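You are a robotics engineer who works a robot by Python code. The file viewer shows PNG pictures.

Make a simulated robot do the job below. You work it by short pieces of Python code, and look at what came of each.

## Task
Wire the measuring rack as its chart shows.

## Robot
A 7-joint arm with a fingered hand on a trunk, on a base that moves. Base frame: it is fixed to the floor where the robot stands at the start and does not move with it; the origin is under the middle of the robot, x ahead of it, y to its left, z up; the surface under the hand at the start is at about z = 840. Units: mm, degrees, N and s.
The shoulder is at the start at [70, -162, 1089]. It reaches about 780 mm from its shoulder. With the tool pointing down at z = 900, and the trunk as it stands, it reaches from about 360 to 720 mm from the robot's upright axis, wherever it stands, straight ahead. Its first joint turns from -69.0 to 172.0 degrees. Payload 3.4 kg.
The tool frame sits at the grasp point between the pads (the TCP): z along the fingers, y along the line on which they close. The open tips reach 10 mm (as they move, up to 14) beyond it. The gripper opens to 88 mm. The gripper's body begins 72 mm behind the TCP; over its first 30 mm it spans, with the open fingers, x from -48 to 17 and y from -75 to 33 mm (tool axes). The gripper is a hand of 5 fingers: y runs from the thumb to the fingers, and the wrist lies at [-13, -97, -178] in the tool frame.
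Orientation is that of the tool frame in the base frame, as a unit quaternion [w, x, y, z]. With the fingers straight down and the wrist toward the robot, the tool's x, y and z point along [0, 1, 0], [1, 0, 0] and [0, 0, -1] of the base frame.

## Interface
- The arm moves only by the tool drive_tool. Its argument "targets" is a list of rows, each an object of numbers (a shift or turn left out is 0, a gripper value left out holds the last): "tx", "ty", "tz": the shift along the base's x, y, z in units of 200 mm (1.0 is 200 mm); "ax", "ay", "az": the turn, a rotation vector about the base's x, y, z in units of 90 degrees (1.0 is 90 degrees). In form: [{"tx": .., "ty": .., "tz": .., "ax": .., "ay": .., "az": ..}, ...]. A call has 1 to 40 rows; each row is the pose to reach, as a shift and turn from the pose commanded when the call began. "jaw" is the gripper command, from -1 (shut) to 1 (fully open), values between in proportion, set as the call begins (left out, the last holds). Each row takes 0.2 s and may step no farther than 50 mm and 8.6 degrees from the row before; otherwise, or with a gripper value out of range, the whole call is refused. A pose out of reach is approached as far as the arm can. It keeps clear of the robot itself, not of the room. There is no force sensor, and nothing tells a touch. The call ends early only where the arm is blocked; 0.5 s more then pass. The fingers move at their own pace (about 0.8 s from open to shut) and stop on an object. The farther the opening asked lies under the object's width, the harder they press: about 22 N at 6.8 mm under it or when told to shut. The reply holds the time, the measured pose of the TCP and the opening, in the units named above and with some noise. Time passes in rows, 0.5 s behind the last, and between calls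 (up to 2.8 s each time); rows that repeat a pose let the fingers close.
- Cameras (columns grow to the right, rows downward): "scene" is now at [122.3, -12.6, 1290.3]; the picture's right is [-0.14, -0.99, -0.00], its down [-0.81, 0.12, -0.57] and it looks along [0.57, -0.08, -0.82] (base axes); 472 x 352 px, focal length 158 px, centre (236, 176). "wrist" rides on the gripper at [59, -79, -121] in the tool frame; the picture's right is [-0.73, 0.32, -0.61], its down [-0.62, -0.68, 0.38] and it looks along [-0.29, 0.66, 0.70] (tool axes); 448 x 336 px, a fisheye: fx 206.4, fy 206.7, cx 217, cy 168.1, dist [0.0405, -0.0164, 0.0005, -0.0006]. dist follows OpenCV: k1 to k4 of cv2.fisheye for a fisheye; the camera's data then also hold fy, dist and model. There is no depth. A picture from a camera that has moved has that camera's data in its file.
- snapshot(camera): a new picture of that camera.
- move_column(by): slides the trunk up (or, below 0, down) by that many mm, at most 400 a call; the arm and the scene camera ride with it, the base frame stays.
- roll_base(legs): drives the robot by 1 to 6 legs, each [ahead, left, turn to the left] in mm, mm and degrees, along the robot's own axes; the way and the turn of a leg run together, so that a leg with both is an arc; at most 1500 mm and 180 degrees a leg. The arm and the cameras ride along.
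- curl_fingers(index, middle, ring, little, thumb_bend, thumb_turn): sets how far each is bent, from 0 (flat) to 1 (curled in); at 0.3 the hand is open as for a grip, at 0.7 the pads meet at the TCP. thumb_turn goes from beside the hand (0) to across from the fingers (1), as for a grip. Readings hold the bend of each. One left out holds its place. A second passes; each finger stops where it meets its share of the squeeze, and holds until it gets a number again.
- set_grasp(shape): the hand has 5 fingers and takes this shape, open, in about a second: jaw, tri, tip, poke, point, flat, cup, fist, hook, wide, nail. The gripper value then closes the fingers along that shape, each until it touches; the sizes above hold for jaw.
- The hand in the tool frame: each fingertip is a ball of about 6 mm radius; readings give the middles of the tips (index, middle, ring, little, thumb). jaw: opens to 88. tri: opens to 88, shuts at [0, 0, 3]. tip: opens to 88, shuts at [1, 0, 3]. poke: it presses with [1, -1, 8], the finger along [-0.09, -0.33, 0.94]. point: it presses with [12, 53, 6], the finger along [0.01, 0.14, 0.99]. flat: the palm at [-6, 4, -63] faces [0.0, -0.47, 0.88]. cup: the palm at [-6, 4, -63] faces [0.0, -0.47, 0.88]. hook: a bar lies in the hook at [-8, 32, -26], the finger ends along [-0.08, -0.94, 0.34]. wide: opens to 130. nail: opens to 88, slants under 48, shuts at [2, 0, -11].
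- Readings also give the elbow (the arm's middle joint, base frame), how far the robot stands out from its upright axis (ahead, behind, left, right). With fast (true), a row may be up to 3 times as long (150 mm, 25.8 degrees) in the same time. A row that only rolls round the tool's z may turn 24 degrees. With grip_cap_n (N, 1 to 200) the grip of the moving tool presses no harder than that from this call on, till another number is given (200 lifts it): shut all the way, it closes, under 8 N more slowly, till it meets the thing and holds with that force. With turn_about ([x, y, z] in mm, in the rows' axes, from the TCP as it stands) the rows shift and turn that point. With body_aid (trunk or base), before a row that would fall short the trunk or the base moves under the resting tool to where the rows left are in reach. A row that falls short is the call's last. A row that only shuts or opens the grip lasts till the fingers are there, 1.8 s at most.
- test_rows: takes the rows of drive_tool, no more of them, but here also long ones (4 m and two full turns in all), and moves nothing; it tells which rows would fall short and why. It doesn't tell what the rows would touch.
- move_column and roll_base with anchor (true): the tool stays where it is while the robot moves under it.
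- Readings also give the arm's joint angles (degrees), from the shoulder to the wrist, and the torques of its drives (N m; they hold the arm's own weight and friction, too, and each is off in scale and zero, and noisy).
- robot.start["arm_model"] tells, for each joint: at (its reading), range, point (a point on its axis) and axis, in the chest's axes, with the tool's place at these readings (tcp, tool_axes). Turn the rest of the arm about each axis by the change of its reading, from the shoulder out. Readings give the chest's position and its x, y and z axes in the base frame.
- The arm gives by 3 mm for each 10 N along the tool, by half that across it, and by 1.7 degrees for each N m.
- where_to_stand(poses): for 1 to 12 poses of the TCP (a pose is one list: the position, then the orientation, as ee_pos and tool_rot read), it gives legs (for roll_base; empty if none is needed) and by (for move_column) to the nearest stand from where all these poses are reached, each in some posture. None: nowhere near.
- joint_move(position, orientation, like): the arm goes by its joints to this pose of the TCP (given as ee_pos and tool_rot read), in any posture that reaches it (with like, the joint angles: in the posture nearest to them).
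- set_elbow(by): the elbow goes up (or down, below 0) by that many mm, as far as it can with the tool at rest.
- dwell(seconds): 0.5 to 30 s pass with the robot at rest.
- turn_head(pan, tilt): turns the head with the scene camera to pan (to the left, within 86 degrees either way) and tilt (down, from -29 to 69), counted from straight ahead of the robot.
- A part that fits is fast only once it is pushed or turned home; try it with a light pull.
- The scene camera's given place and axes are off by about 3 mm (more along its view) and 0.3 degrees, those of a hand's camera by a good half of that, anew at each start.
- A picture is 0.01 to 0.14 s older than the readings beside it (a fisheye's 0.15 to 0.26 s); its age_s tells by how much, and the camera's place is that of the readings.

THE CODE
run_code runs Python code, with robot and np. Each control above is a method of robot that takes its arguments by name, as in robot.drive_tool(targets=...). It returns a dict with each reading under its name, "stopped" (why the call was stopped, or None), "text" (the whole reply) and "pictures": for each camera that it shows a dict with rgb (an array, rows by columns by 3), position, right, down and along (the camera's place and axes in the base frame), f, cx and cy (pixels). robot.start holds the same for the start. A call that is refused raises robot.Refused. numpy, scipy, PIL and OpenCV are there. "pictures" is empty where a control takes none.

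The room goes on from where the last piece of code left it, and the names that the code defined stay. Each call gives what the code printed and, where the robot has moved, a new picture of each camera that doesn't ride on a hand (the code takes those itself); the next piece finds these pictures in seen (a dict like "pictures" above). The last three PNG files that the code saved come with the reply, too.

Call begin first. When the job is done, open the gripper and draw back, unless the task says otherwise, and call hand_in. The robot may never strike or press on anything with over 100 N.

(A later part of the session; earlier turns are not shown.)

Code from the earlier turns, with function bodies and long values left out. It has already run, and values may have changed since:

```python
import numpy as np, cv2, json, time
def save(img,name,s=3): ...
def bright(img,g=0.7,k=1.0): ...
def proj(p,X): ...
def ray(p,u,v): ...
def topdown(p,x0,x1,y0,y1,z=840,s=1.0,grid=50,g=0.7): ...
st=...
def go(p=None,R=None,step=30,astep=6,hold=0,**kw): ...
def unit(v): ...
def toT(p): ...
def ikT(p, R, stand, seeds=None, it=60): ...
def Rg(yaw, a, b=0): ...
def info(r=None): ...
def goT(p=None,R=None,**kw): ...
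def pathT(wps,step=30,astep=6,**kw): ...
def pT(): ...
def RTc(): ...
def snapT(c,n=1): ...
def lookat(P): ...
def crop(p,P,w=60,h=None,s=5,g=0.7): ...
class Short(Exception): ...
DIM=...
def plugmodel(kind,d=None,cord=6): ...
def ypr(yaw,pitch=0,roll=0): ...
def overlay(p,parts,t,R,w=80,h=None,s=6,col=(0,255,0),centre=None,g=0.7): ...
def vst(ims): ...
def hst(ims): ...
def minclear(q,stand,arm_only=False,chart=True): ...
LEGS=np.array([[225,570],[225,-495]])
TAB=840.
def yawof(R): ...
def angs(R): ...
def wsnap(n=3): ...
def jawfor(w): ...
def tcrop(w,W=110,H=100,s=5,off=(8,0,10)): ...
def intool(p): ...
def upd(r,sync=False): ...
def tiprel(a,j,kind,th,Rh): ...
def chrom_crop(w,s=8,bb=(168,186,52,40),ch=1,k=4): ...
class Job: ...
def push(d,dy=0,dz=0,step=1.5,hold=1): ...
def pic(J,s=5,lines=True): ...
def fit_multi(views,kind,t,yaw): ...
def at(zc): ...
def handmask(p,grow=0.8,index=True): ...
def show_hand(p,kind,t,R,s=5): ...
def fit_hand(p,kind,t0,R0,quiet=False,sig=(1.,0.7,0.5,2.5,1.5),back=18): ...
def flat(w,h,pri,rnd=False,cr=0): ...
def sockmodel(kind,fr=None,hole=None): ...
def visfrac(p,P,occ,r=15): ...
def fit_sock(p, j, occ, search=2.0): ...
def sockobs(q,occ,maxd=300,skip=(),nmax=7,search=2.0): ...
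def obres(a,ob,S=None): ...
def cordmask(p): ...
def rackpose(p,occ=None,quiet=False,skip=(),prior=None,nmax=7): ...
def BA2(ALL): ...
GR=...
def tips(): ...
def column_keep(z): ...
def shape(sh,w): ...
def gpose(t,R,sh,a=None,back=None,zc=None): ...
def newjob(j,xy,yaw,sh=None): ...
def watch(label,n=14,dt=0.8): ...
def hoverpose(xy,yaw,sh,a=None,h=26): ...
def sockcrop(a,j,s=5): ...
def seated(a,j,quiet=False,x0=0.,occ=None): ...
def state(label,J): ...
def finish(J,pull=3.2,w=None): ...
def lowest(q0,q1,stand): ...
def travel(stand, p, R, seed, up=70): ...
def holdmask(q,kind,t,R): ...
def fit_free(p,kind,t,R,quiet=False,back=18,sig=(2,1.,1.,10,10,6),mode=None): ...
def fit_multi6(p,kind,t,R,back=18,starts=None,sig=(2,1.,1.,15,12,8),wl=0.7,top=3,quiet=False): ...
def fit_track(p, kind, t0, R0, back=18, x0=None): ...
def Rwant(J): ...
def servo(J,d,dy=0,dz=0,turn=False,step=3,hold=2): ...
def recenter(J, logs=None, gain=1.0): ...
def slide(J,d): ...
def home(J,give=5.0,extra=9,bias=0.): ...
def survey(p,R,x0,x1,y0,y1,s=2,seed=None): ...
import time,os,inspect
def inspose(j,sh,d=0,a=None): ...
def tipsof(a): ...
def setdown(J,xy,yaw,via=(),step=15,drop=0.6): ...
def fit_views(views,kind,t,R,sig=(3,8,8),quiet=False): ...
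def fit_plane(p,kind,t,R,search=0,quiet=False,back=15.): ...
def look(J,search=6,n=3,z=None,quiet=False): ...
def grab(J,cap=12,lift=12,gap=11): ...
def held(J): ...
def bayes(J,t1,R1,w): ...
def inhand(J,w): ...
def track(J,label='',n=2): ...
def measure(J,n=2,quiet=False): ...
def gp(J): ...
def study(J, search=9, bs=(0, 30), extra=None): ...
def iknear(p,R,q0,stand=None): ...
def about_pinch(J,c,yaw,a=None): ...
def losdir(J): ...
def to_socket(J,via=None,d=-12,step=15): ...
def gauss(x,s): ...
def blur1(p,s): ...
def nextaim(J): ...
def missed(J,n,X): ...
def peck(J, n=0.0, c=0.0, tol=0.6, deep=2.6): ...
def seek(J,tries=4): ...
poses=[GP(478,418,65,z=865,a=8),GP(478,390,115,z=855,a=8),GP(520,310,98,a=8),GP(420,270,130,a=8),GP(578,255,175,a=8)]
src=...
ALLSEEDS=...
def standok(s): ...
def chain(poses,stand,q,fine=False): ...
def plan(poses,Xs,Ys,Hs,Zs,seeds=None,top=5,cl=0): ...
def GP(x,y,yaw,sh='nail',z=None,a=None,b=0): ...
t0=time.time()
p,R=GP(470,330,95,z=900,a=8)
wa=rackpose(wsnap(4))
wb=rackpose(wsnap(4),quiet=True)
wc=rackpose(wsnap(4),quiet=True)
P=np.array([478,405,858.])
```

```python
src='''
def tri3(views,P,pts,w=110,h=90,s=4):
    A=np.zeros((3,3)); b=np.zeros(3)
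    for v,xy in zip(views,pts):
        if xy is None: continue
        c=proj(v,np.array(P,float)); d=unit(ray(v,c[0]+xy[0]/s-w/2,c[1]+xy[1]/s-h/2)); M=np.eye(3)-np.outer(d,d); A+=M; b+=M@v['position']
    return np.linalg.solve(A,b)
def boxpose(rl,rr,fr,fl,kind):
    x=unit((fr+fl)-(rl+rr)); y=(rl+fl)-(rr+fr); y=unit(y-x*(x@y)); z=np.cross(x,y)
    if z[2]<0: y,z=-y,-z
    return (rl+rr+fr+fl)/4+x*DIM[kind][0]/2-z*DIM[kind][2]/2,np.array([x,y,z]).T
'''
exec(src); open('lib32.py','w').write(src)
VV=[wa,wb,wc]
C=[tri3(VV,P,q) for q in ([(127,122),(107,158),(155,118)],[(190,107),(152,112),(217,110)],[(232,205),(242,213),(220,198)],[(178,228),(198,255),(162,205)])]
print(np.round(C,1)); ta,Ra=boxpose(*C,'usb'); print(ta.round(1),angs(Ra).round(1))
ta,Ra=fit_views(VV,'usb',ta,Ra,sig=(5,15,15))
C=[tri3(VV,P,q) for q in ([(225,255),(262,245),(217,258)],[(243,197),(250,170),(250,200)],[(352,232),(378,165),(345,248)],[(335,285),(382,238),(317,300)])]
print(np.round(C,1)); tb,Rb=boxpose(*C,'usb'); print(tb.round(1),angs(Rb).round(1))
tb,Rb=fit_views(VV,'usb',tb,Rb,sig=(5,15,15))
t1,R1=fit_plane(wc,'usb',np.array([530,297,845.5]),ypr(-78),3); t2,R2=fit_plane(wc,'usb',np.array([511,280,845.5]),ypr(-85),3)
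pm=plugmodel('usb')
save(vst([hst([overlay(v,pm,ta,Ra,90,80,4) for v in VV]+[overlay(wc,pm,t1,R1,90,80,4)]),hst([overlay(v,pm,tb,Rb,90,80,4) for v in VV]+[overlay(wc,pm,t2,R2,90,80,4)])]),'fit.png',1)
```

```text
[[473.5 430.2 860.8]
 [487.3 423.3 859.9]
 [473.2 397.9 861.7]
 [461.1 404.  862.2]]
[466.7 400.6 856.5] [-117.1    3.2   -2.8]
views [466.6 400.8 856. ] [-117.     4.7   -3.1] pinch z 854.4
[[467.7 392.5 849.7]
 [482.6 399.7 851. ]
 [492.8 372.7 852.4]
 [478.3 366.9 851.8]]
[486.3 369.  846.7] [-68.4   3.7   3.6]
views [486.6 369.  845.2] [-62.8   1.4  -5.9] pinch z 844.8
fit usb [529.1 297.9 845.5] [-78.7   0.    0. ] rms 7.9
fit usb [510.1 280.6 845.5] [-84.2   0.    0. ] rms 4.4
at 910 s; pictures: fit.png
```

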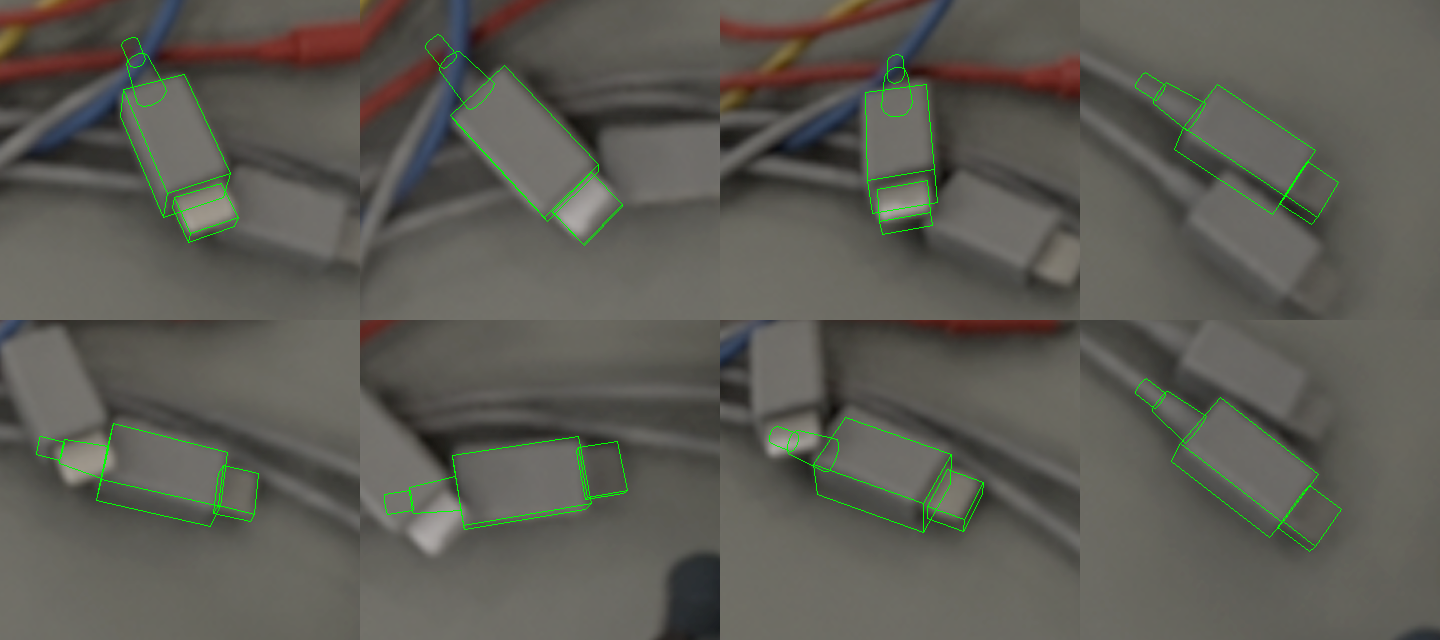

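```python
src='''
def cpose(c,hy,a=8,b=0,sh='nail'):
    R=Rg(hy,a,b); return np.array(c,float)-R@GR[sh]['P'],R
def crude(c,hy,w,a=8,b=0,up=28,cap=14,off=None):
    p,R=cpose(c,hy,a,b); shape('nail',w)
    goT(p+[0,0,up],R,step=25,astep=7,hold=2,quiet=True)
    a_=rackpose(wsnap(2),quiet=True); o=a_['off'] if off is None else off
    goT(p-o+[0,0,5],step=8,quiet=True,free=False); goT(p-o,step=3,hold=2,quiet=True,free=False); i0=tcrop(wsnap(1),s=4)
    go(hold=3,jaw=-1,grip_cap_n=4,quiet=True,free=False); go(hold=2,jaw=-1,grip_cap_n=cap,quiet=True,free=False); print('off',o.round(1),tips())
    return [i0,tcrop(wsnap(1),s=4)]
def gap(): f=st.last['fingertips']; return float(np.linalg.norm(np.array(f[0])-f[4]))
def drag(wps,a=8,step=10,least=15):
    for c,hy in wps:
        goT(*cpose(c,hy,a),step=step,astep=4,quiet=True,free=False)
        print(np.round(c),'gap %.1f'%gap(),'err',toT(st.mp-st.p).round(1))
        if gap()<least: raise Short('lost')
def letgo(w=30,up=35):
    go(hold=4,jaw=jawfor(w),quiet=True,free=False); goT(pT()+[0,0,up],step=10,hold=1,quiet=True,free=False)
def scenetop(x0=160,x1=660,y0=-100,y1=640,s=1.5,at=None):
    if at is not None: lookat(at)
    return topdown(snapT('scene',4),x0,x1,y0,y1,z=846,s=s,grid=50)
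'''
exec(src); open('lib33.py','w').write(src)
c=ta+Ra@[-14,0,0]; c[2]=856.3
goT(*cpose(c+[0,-20,60],63),quiet=True)
ims=crude(c,63,27)
drag([(c+[-8,-15,3],63),(c+[-20,-55,6],72)],step=6)
w=wsnap(2); save(hst(ims),'fit.png',1); save(bright(w['rgb']),'wrist.png',2)
```

```text
off [-2.  -0.2 -1.4] ix [1.5, 11.5, -9.6] th [2.4, -14.5, -11.3] d 26.1 w 11.9
[465. 398. 859.] gap 26.6 err [-0.1  1.  -0.6]
[453. 358. 862.] gap 26.8 err [-0.2  1.3 -0.9]
at 923 s; pictures: scene, fit.png, wrist.png
```

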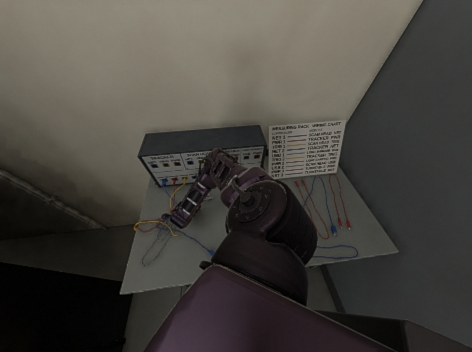

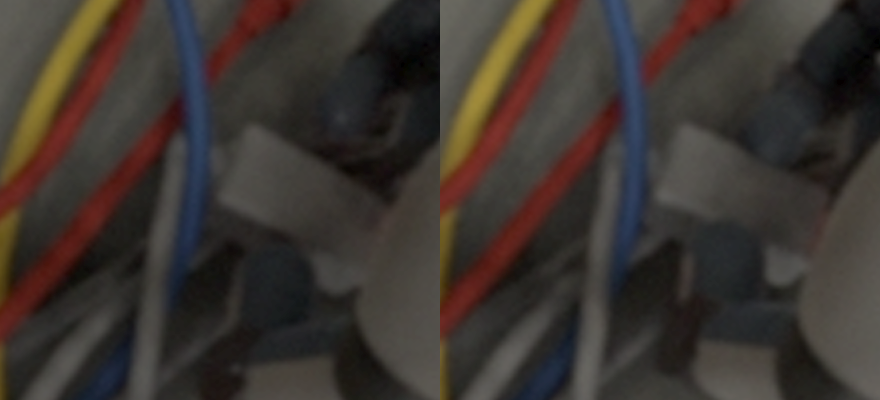

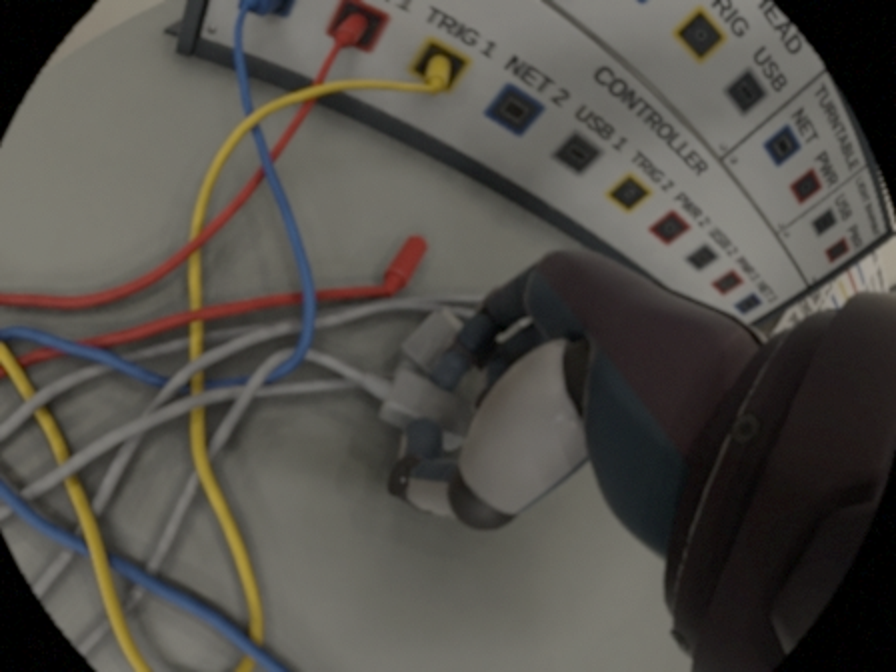

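```python
drag([([435,320,862],75),([415,280,860],78)],step=6)
w=wsnap(2); save(bright(w['rgb']),'wrist.png',2); save(topdown(w,300,640,260,600,z=852,s=2.5),'top.png',1)
```

```text
[435 320 862] gap 25.9 err [ 1.1 -0.6  0.7]
[415 280 860] gap 25.6 err [0.3 1.5 0.8]
at 928 s; pictures: scene, wrist.png, top.png
```

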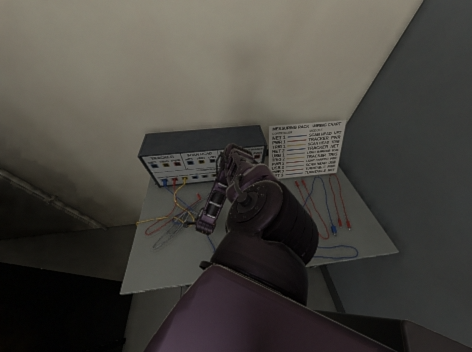

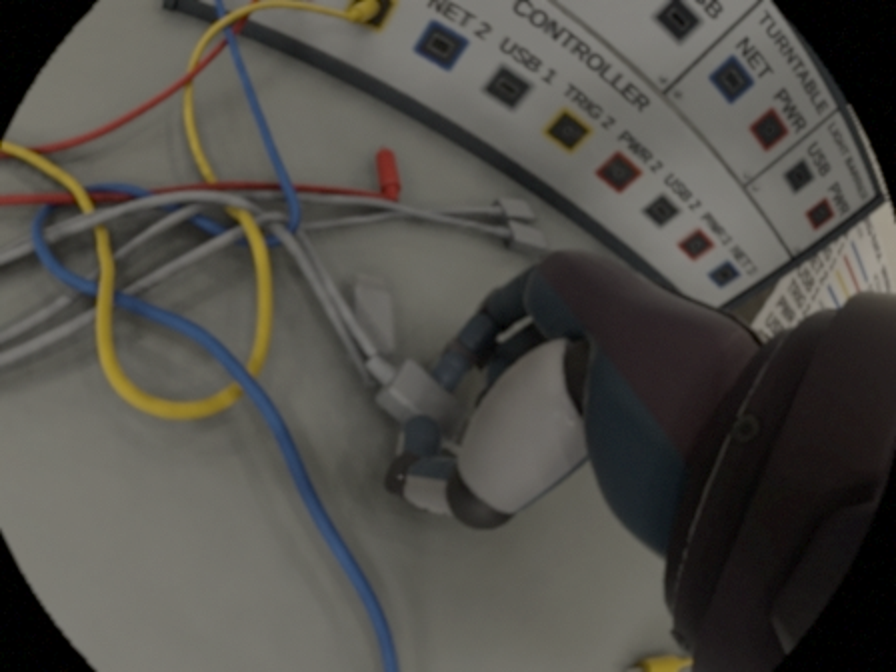

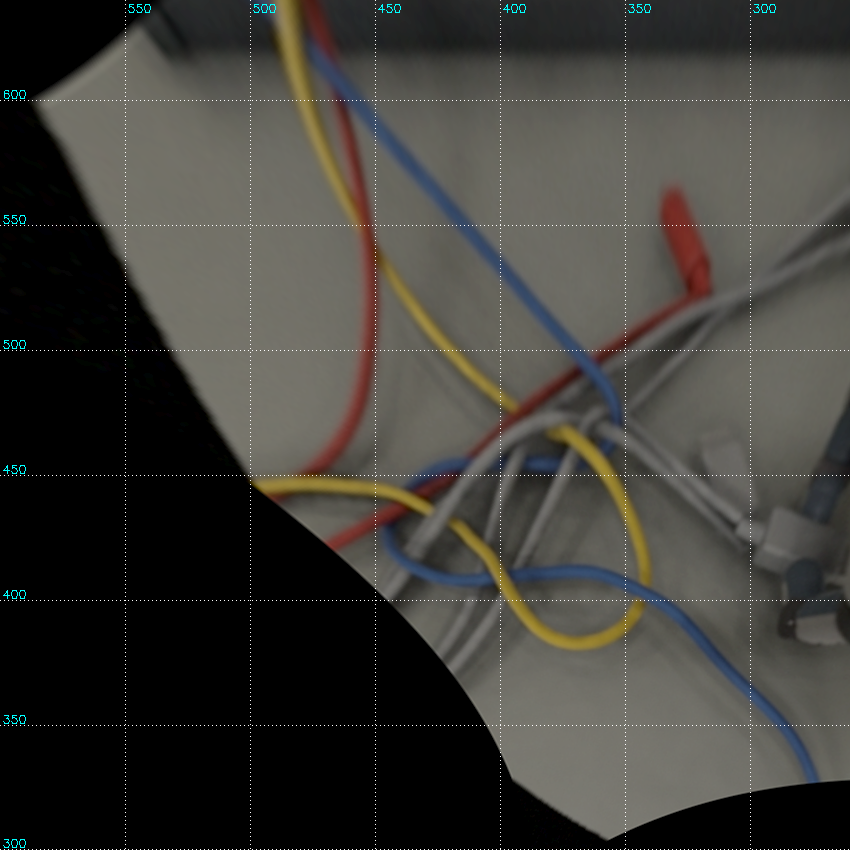

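```python
drag([([418,288,852],78),([418,288,848],78)],step=4)
letgo(28,45)
goT(*cpose([430,290,935],80,8,15),hold=3,quiet=True); wa=rackpose(wsnap(4),quiet=True)
goT(*cpose([400,430,950],80,8,15),hold=3,quiet=True); wb=rackpose(wsnap(4),quiet=True)
save(topdown(wa,330,630,200,520,z=850,s=3.4),'top.png',1); save(topdown(wb,200,600,260,640,z=850,s=2.8),'top2.png',1)
print(wa['position'],wb['position'])
```

```text
[418 288 852] gap 25.9 err [ 0.4 -0.5  0.8]
[418 288 848] gap 25.9 err [-0.8  1.   3.3]
[ 392.05  337.18 1067.1 ] [ 364.98  478.01 1083.22]
at 939 s; pictures: scene, top.png, top2.png
```

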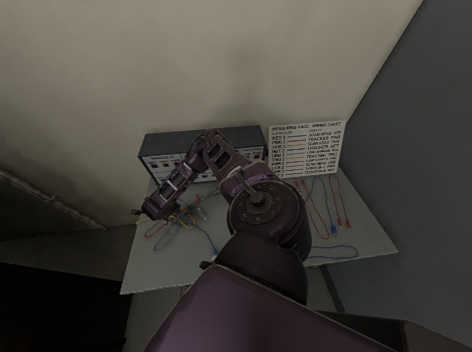

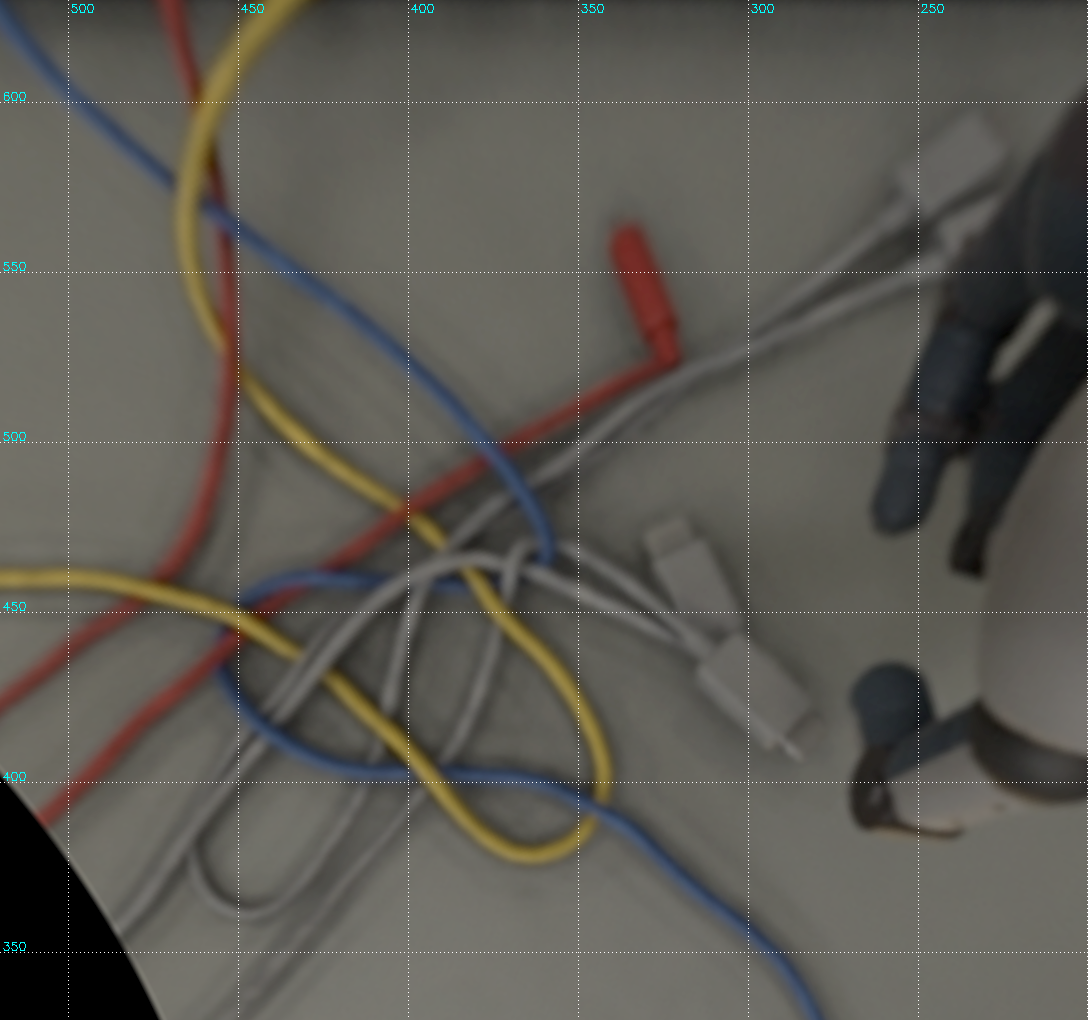

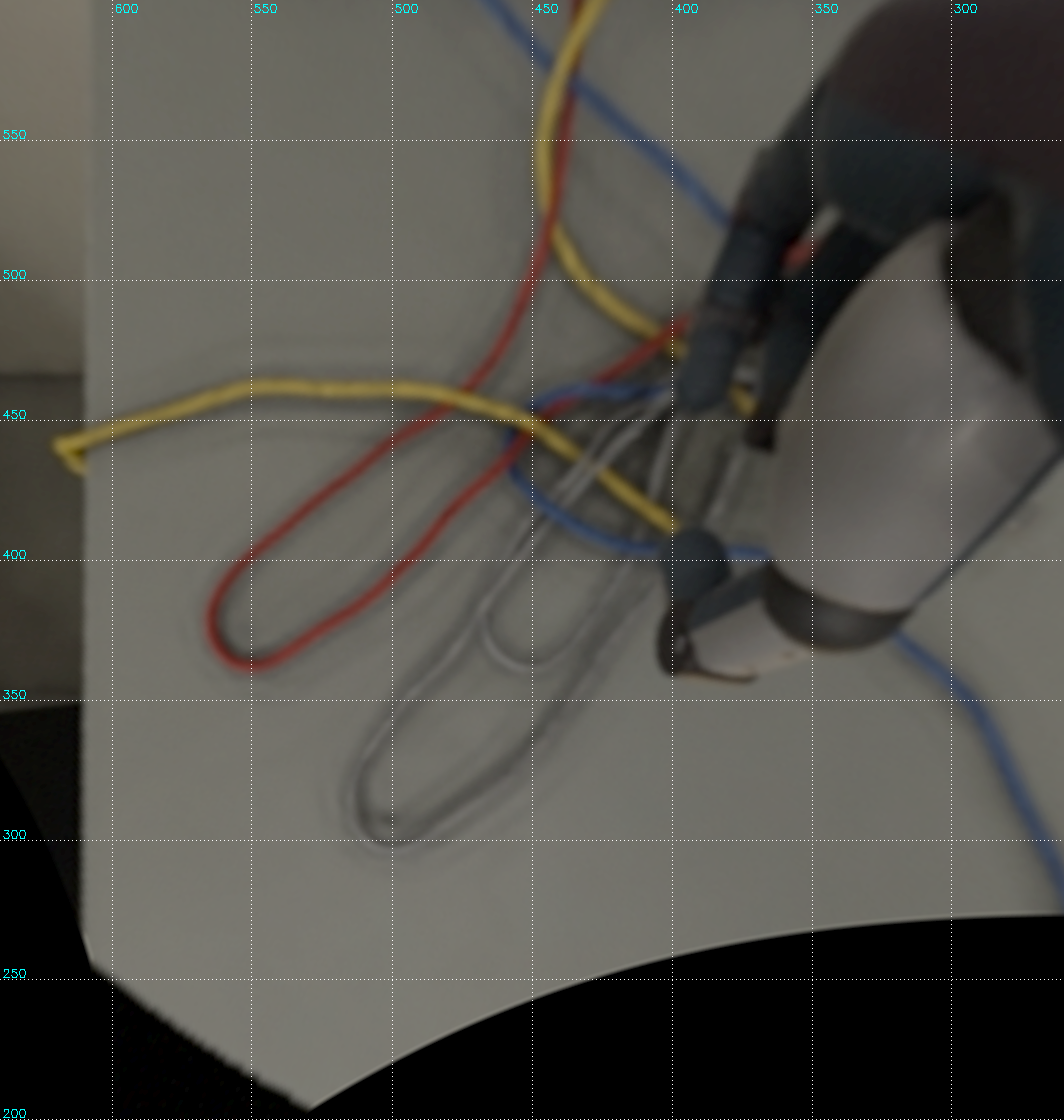

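```python
goT(*cpose([440,260,905],80,8,15),step=35,hold=3,quiet=True); wb=rackpose(wsnap(4),quiet=True)
goT(*cpose([520,170,895],110,8,0),step=35,hold=3,quiet=True); wc=rackpose(wsnap(4),quiet=True)
VV=[wa,wb,wc]
tb,Rb=fit_plane(wb,'usb',np.array([468,320,845.5]),ypr(25),6); tb,Rb=fit_views(VV,'usb',tb,Rb,sig=(3,10,10))
t1,R1=fit_plane(wc,'usb',np.array([589,228,845.5]),ypr(-52),6); t2,R2=fit_plane(wc,'usb',np.array([570,215,845.5]),ypr(-62),9)
save(vst([hst([overlay(v,pm,tb,Rb,110,90,4) for v in VV]),hst([overlay(wc,pm,t1,R1,110,90,4),overlay(wc,pm,t2,R2,110,90,4),topdown(wc,530,620,180,290,z=851,s=4,grid=20)])]),'fit.png',1)
```

```text
fit usb [476.1 324.9 845.5] [22.8  0.   0. ] rms 6.8
views [476.  325.3 845.1] [24.5 -1.2  0.3] pinch z 845.5
fit usb [580.6 224.3 845.5] [-57.9   0.    0. ] rms 9.2
fit usb [579.8 224.9 845.5] [-51.7   0.    0. ] rms 9.7
at 943 s; pictures: scene, fit.png
```

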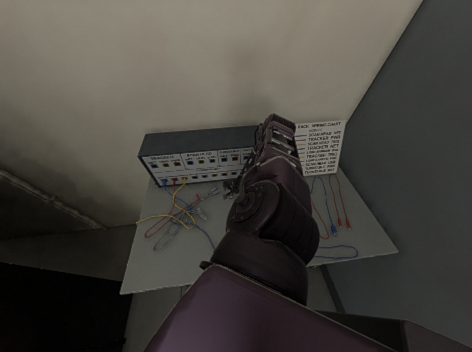

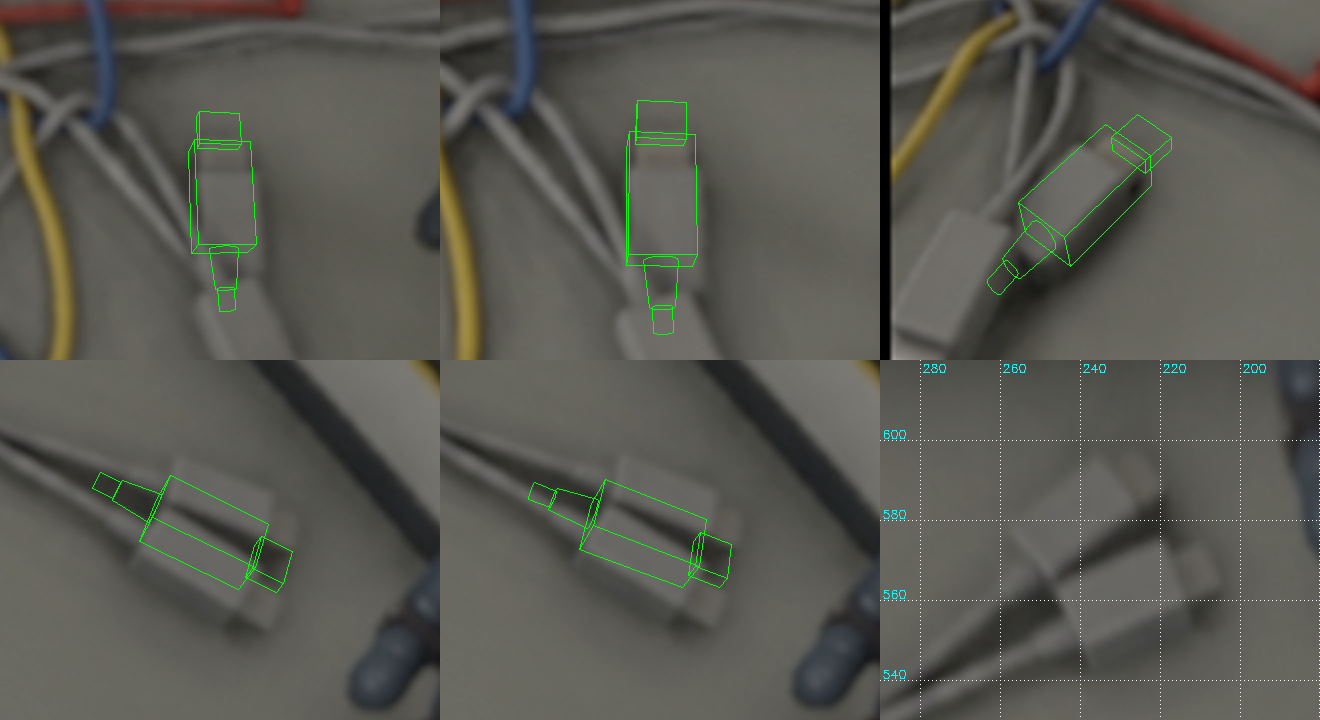

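```python
upd(robot.set_grasp(shape='poke')); print(st.last['fingertips'])
R=Rg(100,5)
goT([586,200,880],R,hold=2,quiet=True); a=rackpose(wsnap(2),quiet=True); o=a['off']; print(o)
goT(np.array([586,201,849.3])-o,step=8,hold=1,quiet=True,free=False)
pathT([(np.array([565,207,849.3])-o,R),(np.array([535,215,849.3])-o,R)],step=6,quiet=True,free=False)
goT(pT()+[4,-4,30],step=10,quiet=True,free=False)
shape('nail',28)
goT(*cpose([510,165,895],100,8,0),step=35,hold=3,quiet=True); wc=rackpose(wsnap(4),quiet=True)
save(topdown(wc,490,620,170,300,z=851,s=6,grid=20),'top.png',1)
```

```text
[[0.9, 4.3, 4.6], [-8.2, -3.6, -34.3], [-20.7, -6.1, -40.8], [-32.1, -7.3, -45.5], [9.1, 0.5, -32.9]]
[-0.85  1.54 -2.02]
at 955 s; pictures: scene, top.png
```

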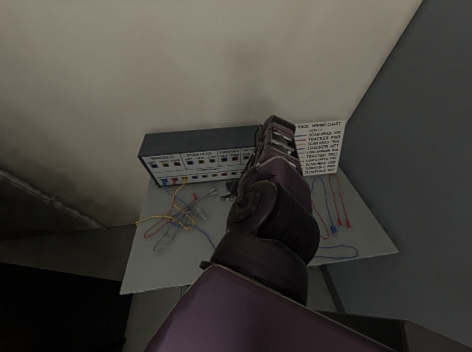

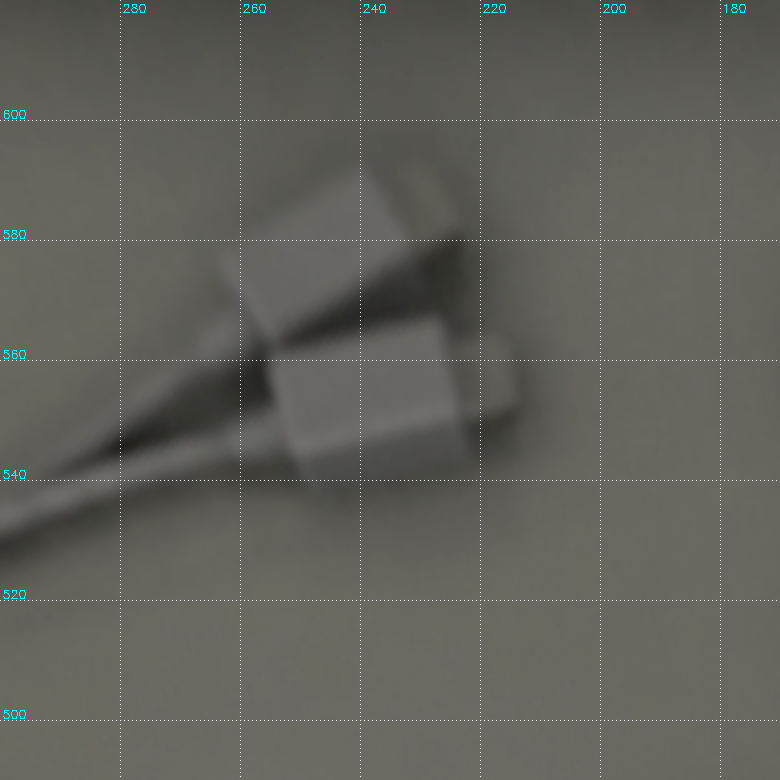

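```python
upd(robot.set_grasp(shape='poke')); F=np.array([0.9,2.5,4.6]); R=Rg(100,5); fp=lambda x,y,z:np.array([x,y,z])-R@F-o
goT(fp(573,220,875),R,hold=2,quiet=True); a=rackpose(wsnap(2),quiet=True); o=(a['off']+o)/2; print(o)
goT(fp(573,221,847.5),step=7,hold=1,quiet=True,free=False); i0=tcrop(wsnap(1),s=4)
pathT([(fp(558,227,847.5),R),(fp(530,236,847.5),R)],step=5,quiet=True,free=False)
goT(pT()+[4,-4,30],step=10,quiet=True,free=False)
shape('nail',28)
goT(*cpose([490,170,895],100,8,0),step=35,hold=3,quiet=True); wc=rackpose(wsnap(4),quiet=True)
save(hst([topdown(wc,490,620,170,300,z=851,s=6,grid=20),i0]),'top.png',1)
```

```text
[-0.76  1.96 -1.71]
at 967 s; pictures: scene, top.png
```

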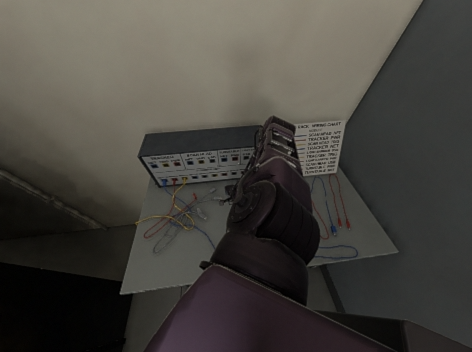

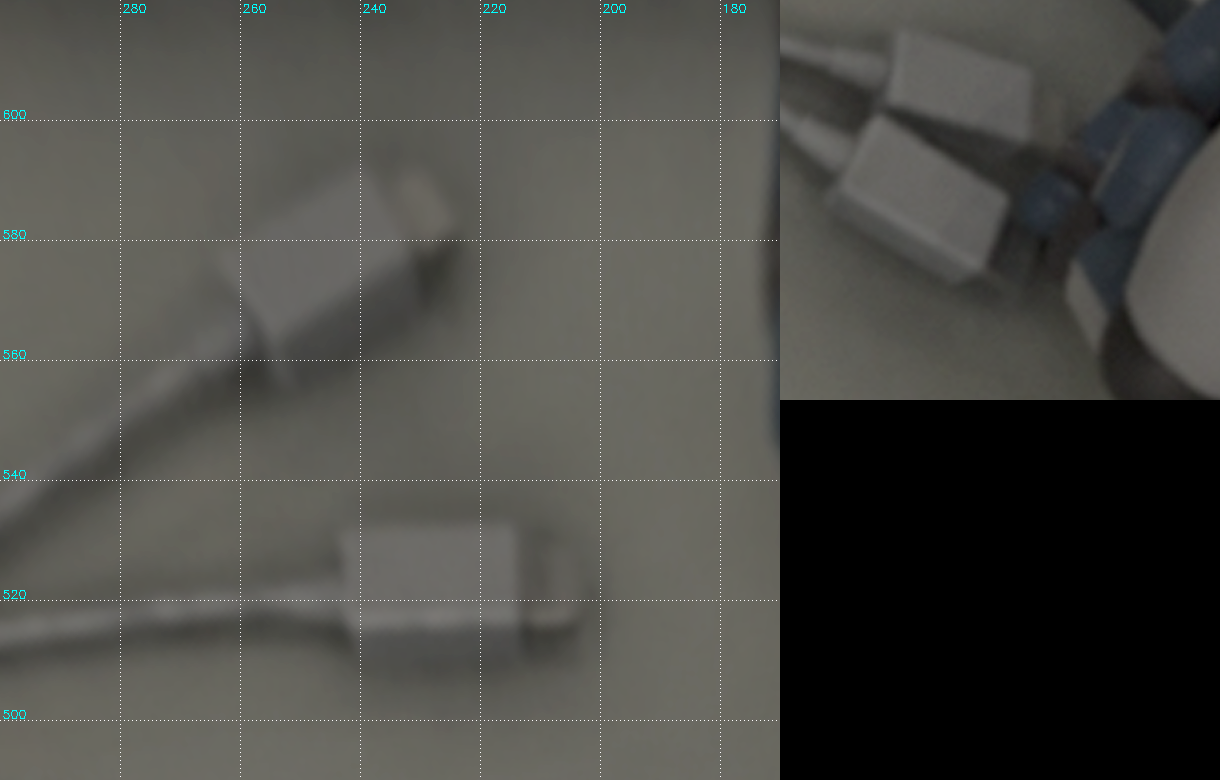

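```python
ims=crude([524.5,230,846.3],91,27)
drag([([520,228,852],88),([470,215,852],65),([415,205,850],55),([415,205,847],55)],step=12)
letgo(28,40)
ims+=crude([575.5,250,846.3],122,27)
try:
    drag([([572,250,850],125),([566,246,850],150),([566,246,849],166),([566,246,846.8],166)],step=8)
except Short as e: print(e)
letgo(28,40); w=wsnap(2)
save(vst([hst(ims[:2]),hst(ims[2:])]),'fit.png',1); save(topdown(w,360,640,150,430,z=851,s=3,grid=20),'top.png',1); info()
```

```text
off [ 0.1 -1.1 -0.2] ix [2.9, 10.3, -10.1] th [2.2, -14.5, -11.9] d 24.9 w 12.3
[520 228 852] gap 24.9 err [ 0.1 -1.1  0.4]
[470 215 852] gap 24.9 err [-0.   0.3 -1.3]
[415 205 850] gap 25.0 err [-0.2 -1.1 -0.9]
[415 205 847] gap 25.0 err [-0.4 -0.6 -0.9]
off [ 0.1  1.4 -0.8] ix [2.6, 11.2, -10.6] th [3.5, -15.4, -11.7] d 26.6 w 11.6
[572 250 850] gap 26.7 err [-0.2 -0.7 -1.7]
[566 246 850] gap 25.2 err [ 1.7 -0.5  0.2]
[566 246 849] gap 25.2 err [-0.  -0.9 -0.1]
[566. 246. 847.] gap 25.2 err [-1.1 -0.1  0.3]
t 1000.2 posT [565.6 249.  876.9] err [-2.1 -0.2  1.3] rerr [ 0.  -0.4 -0.3] q [  53   64 -124   55   34   30   62] elb [ 447   91 1274] w 28.7 chz 1379.6
at 1000 s; pictures: scene, fit.png, top.png
```

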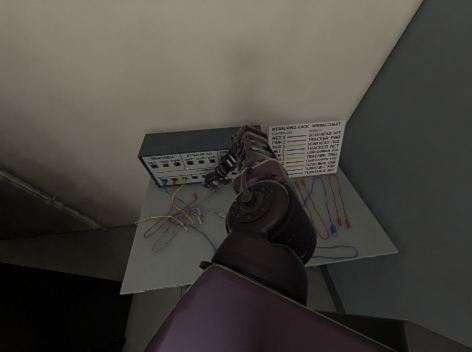

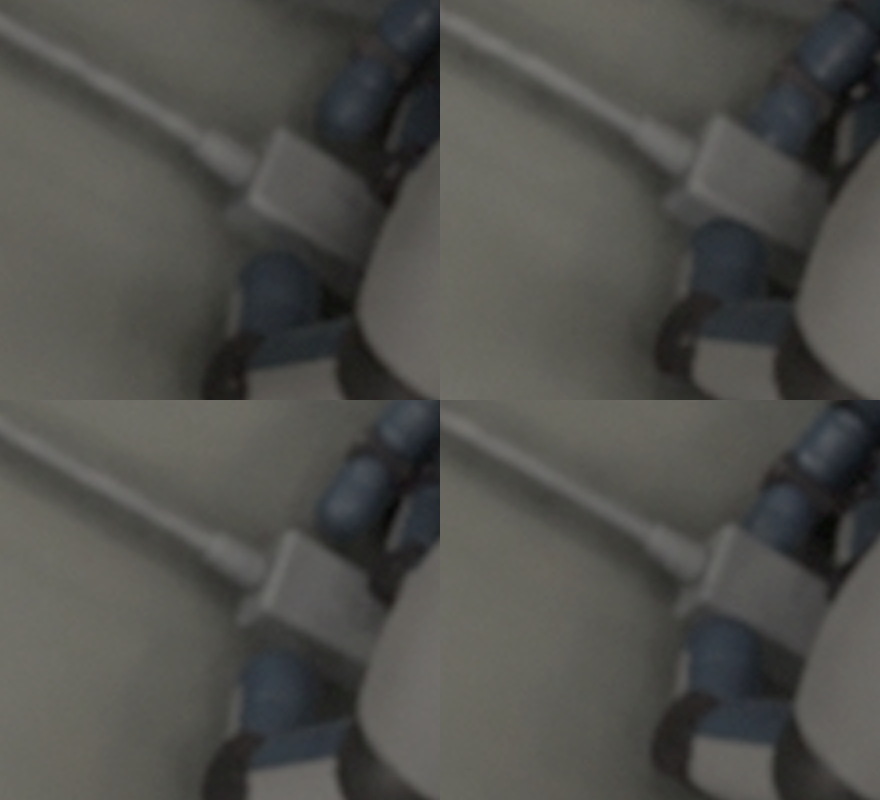

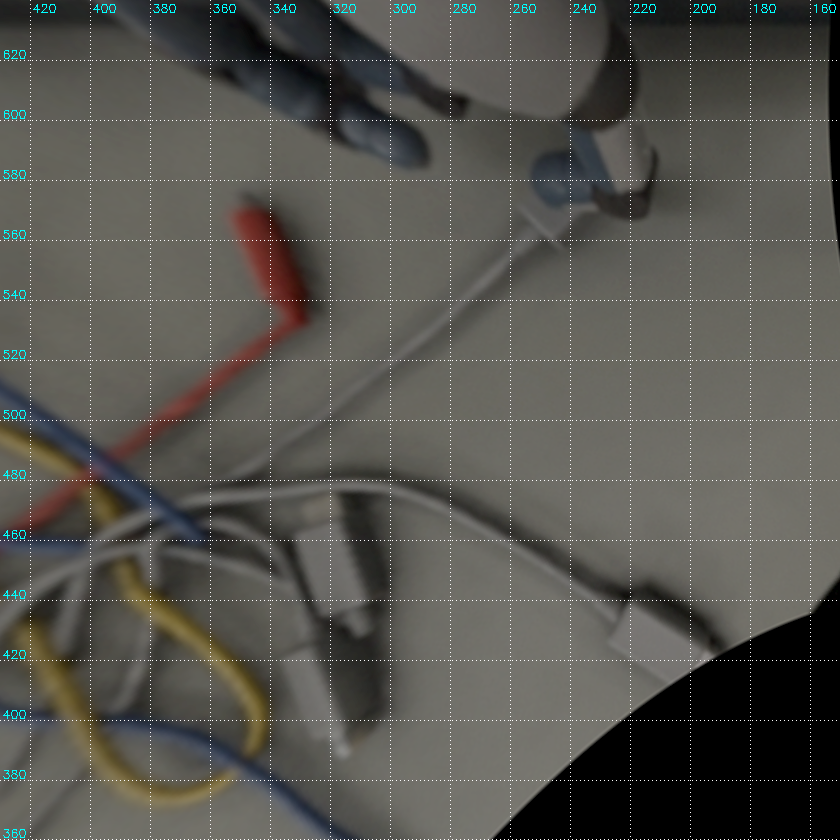

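```python
S1=[ALLSEEDS[0]]
poses=[GP(540,270,-42,z=880,a=30,b=30),GP(570,248,-42),inspose(4,'nail',-40),inspose(4,'nail',12)]
r=plan(poses,[-100,-50,0],[480,540,600,660],[20,35,50],[1240,1290,1340],S1,cl=-5)
```

```text
8.6 -3 (-100, 540, 50, 1240) [  34   95  -87   79 -107   47   21] [  41   66  -89   33 -110   72   -6] [  39   92  -90   84 -140   59    1] [  39   85  -85   67 -135   55  -12]
2.6 -3 (-100, 480, 50, 1240) [  40   91  -85   84 -113   57   28] [  49   64  -96   40 -110   78    2] [  52   88  -97   88 -140   70    1] [  52   82  -93   71 -136   65  -10]
0.3 -3 (-100, 480, 35, 1240) [  62   73  -94   81 -119   69   24] [  61   40 -109   22 -108   79   -5] [  78   68 -119   83 -139   74   -2] [  74   61 -114   65 -134   67  -12]
-10.5 -2 (-100, 540, 35, 1240) [  54   78  -88   77 -118   64   17] [  56   41  -99   12 -113   74  -15] [  70   75 -110   81 -142   68   -8] [  69   67 -107   62 -137   62  -17]
at 1000 s; pictures: none, as the robot has not moved
```

```python
src='''
def goto(stand,p,R,q,up=0):
    # empty hand: go to a stand and to pose p,R in the posture near q
    if pT()[2]<950: goT([min(pT()[0],540),pT()[1],950],quiet=True,step=25)
    travel(stand,np.array(p,float),R,[np.array(q,float)],up=max(up,950-p[2]))
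def settle(J):
    # a plug that is within reading error of the table lies on it
    pit=angs(J.R)[1]; h=DIM[J.kind][2]/2; low=min(J.t[2],(J.t-30*J.R[:,0])[2])-h
    if abs(low-TAB)<1.6:
        if abs(pit)<2.5 and abs(angs(J.R)[2])<6: R=ypr(yawof(J.R)); z=TAB+h
        else: R=J.R; z=J.t[2]+TAB-low
        v=unit(J.a['position']-J.t); t=J.t+v*(z-J.t[2])/v[2]; J.t,J.R=fit_plane(J.a,J.kind,t,R)
'''
exec(src); open('lib34.py','w').write(src)
goto((-100,540,50,1240),*poses[0],r[0][3][0])
J=newjob(4,(585,233),-45,'nail'); J.t[2]=845.5; J.hy=None
im=study(J,3); settle(J)
save(hst([im,topdown(J.V[0],540,620,200,280,z=851,s=4,grid=20)]),'fit.png',1)
```

```text
base first x
jmove [ 13. 108. -65.  88. -98.  48.  18.] ((np.float64(86.47798109605284), 'rack', 25), array([ 462.,  269., 1008.]), array([ 557.,  547., 1152.]))
t 1008.7 posT [ 558.6  268.  1151.6] err [ 1.7 -0.7 -0.5] rerr [-0.1  0.1  0.1] q [ 13 107 -65  88 -99  48  19] elb [ 307  296 1515] w 29.0 chz 1447.0
t 1011.7 posT [558.  267.9 946.6] err [0. 0. 0.] rerr [0. 0. 0.] q [ 12 108 -64  89 -98  48  19] elb [ 305  293 1309] w 29.0 chz 1235.9
views [585.4 230.8 846.1] [-46.6  -2.8   2.8] pinch z 847.0
fit usb [585.3 230.6 845.5] [-46.5  -2.8   2.8] rms 2.6
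at 1015 s; pictures: scene, fit.png
```

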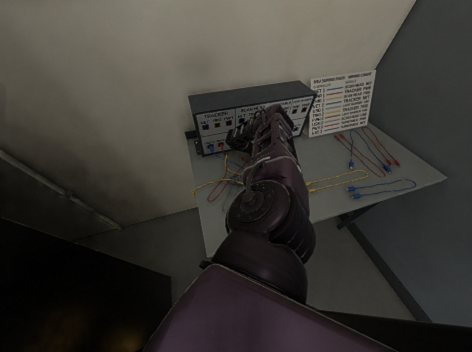

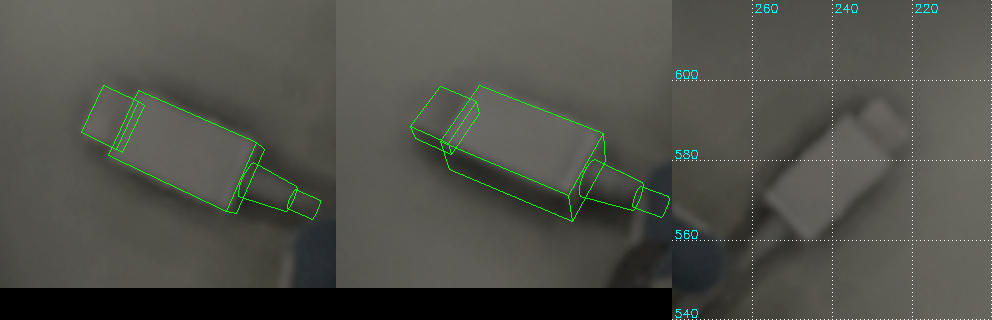

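```python
J.R=ypr(-46.5); J.t[2]=845.5; J.back=19; J.hy=-44; J.zc=846.4
ims=grab(J,cap=12,lift=12)
c=pT()+RTc()@GR['nail']['P']
pathT([about_pinch(J,[574,258,875],-30),about_pinch(J,[580,275,897],-5)],step=10,astep=5,hold=1,quiet=True); ims.append(track(J,'turned'))
to_socket(J)
save(vst([hst(ims),hst([pic(J),pic(J,lines=False),show_hand(J.w,J.kind,*J.raw)])]),'fit.png',1)
```

```text
off [-1.  -2.  -0.9] shut ix [3.6, 8.3, -8.6] th [1.7, -15.6, -11.1] d 24.1 w 9.2
fit usb [590.8 222.7 845.5] [-41.8   0.    0. ] rms 6.3
pinch in plug [-24.4   1.6   0.8] in-hand a 33.8
lift trk [ 0.6  0.4 -0.7] dp [ 0.4  0.9  1.9 -0.  -1.1] rms 6 ix [3.6, 8.3, -8.6] th [3.2, -16.0, -11.2] d 24.4 w 9.2
turned trk [ 0.5 -0.1  3.9] dp [ 0.3  1.   1.4 -2.4  1.3] rms 6 ix [3.6, 8.3, -8.6] th [3.2, -16.0, -11.2] d 24.4 w 9.1
  tip [-14.9  -0.7  -0.5] ang [-0. -0.  0.] trk [-0.3 -0.5  4.1] dp [-0.3  1.2  1.  -2.6  1.4] off [-1.8 -0.5  0. ] n 6
at 1026 s; pictures: scene, fit.png
```

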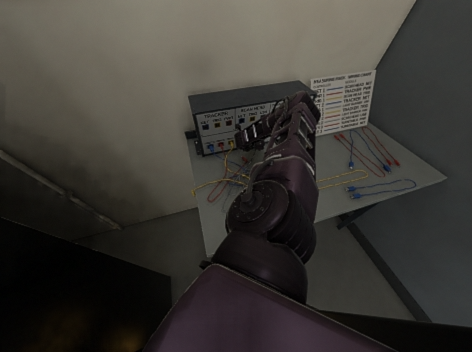

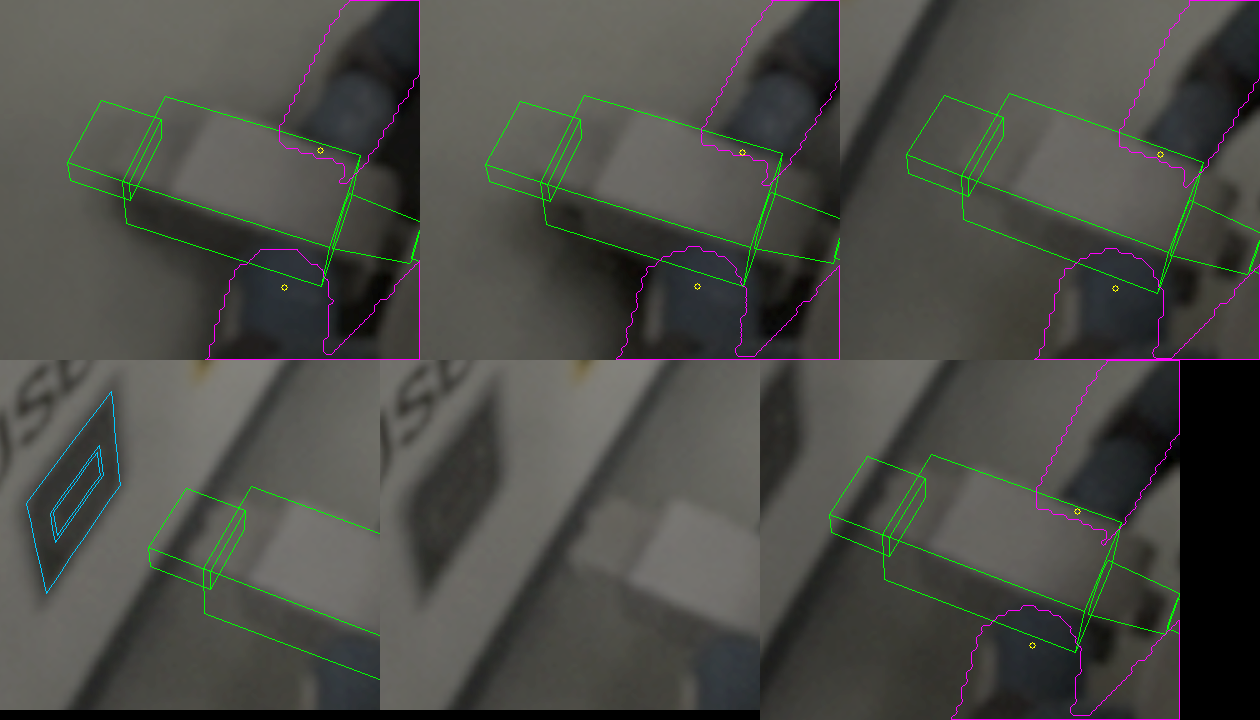

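```python
print(tips(), pT())
a0=rackpose(J.w0,quiet=True); res=[]
for dx,dy,yw in ((0,0,-44),(1,1,-42),(0,2,-42),(1.5,0,-41)):
    t,R=fit_plane(a0,'usb',np.array([585.3+dx,230.6+dy,845.5]),ypr(yw),0); res.append((t,R))
save(vst([hst([overlay(a0,pm,t,R,70,56,6) for t,R in res[:3]]),hst([np.clip((crop(v,P_,70,56,6,1.0).astype(float)-15)*3,0,255).astype(np.uint8) for v,P_ in ((a0,res[0][0]+res[0][1]@[-10,0,0]),(intool(J.w),J.th+J.Rh@[-18,0,0]))])]),'fit.png',1)
```

```text
ix [3.6, 8.3, -8.6] th [3.2, -16.0, -11.2] d 24.4 w 9.1 [595.79 278.27 890.39]
fit usb [588.3 225.  845.5] [-42.1   0.    0. ] rms 8.3
fit usb [588.3 225.  845.5] [-41.7   0.    0. ] rms 8.3
fit usb [578.3 234.5 845.5] [-43.2   0.    0. ] rms 12.0
fit usb [588.8 224.6 845.5] [-41.6   0.    0. ] rms 7.7
at 1026 s; pictures: fit.png
```

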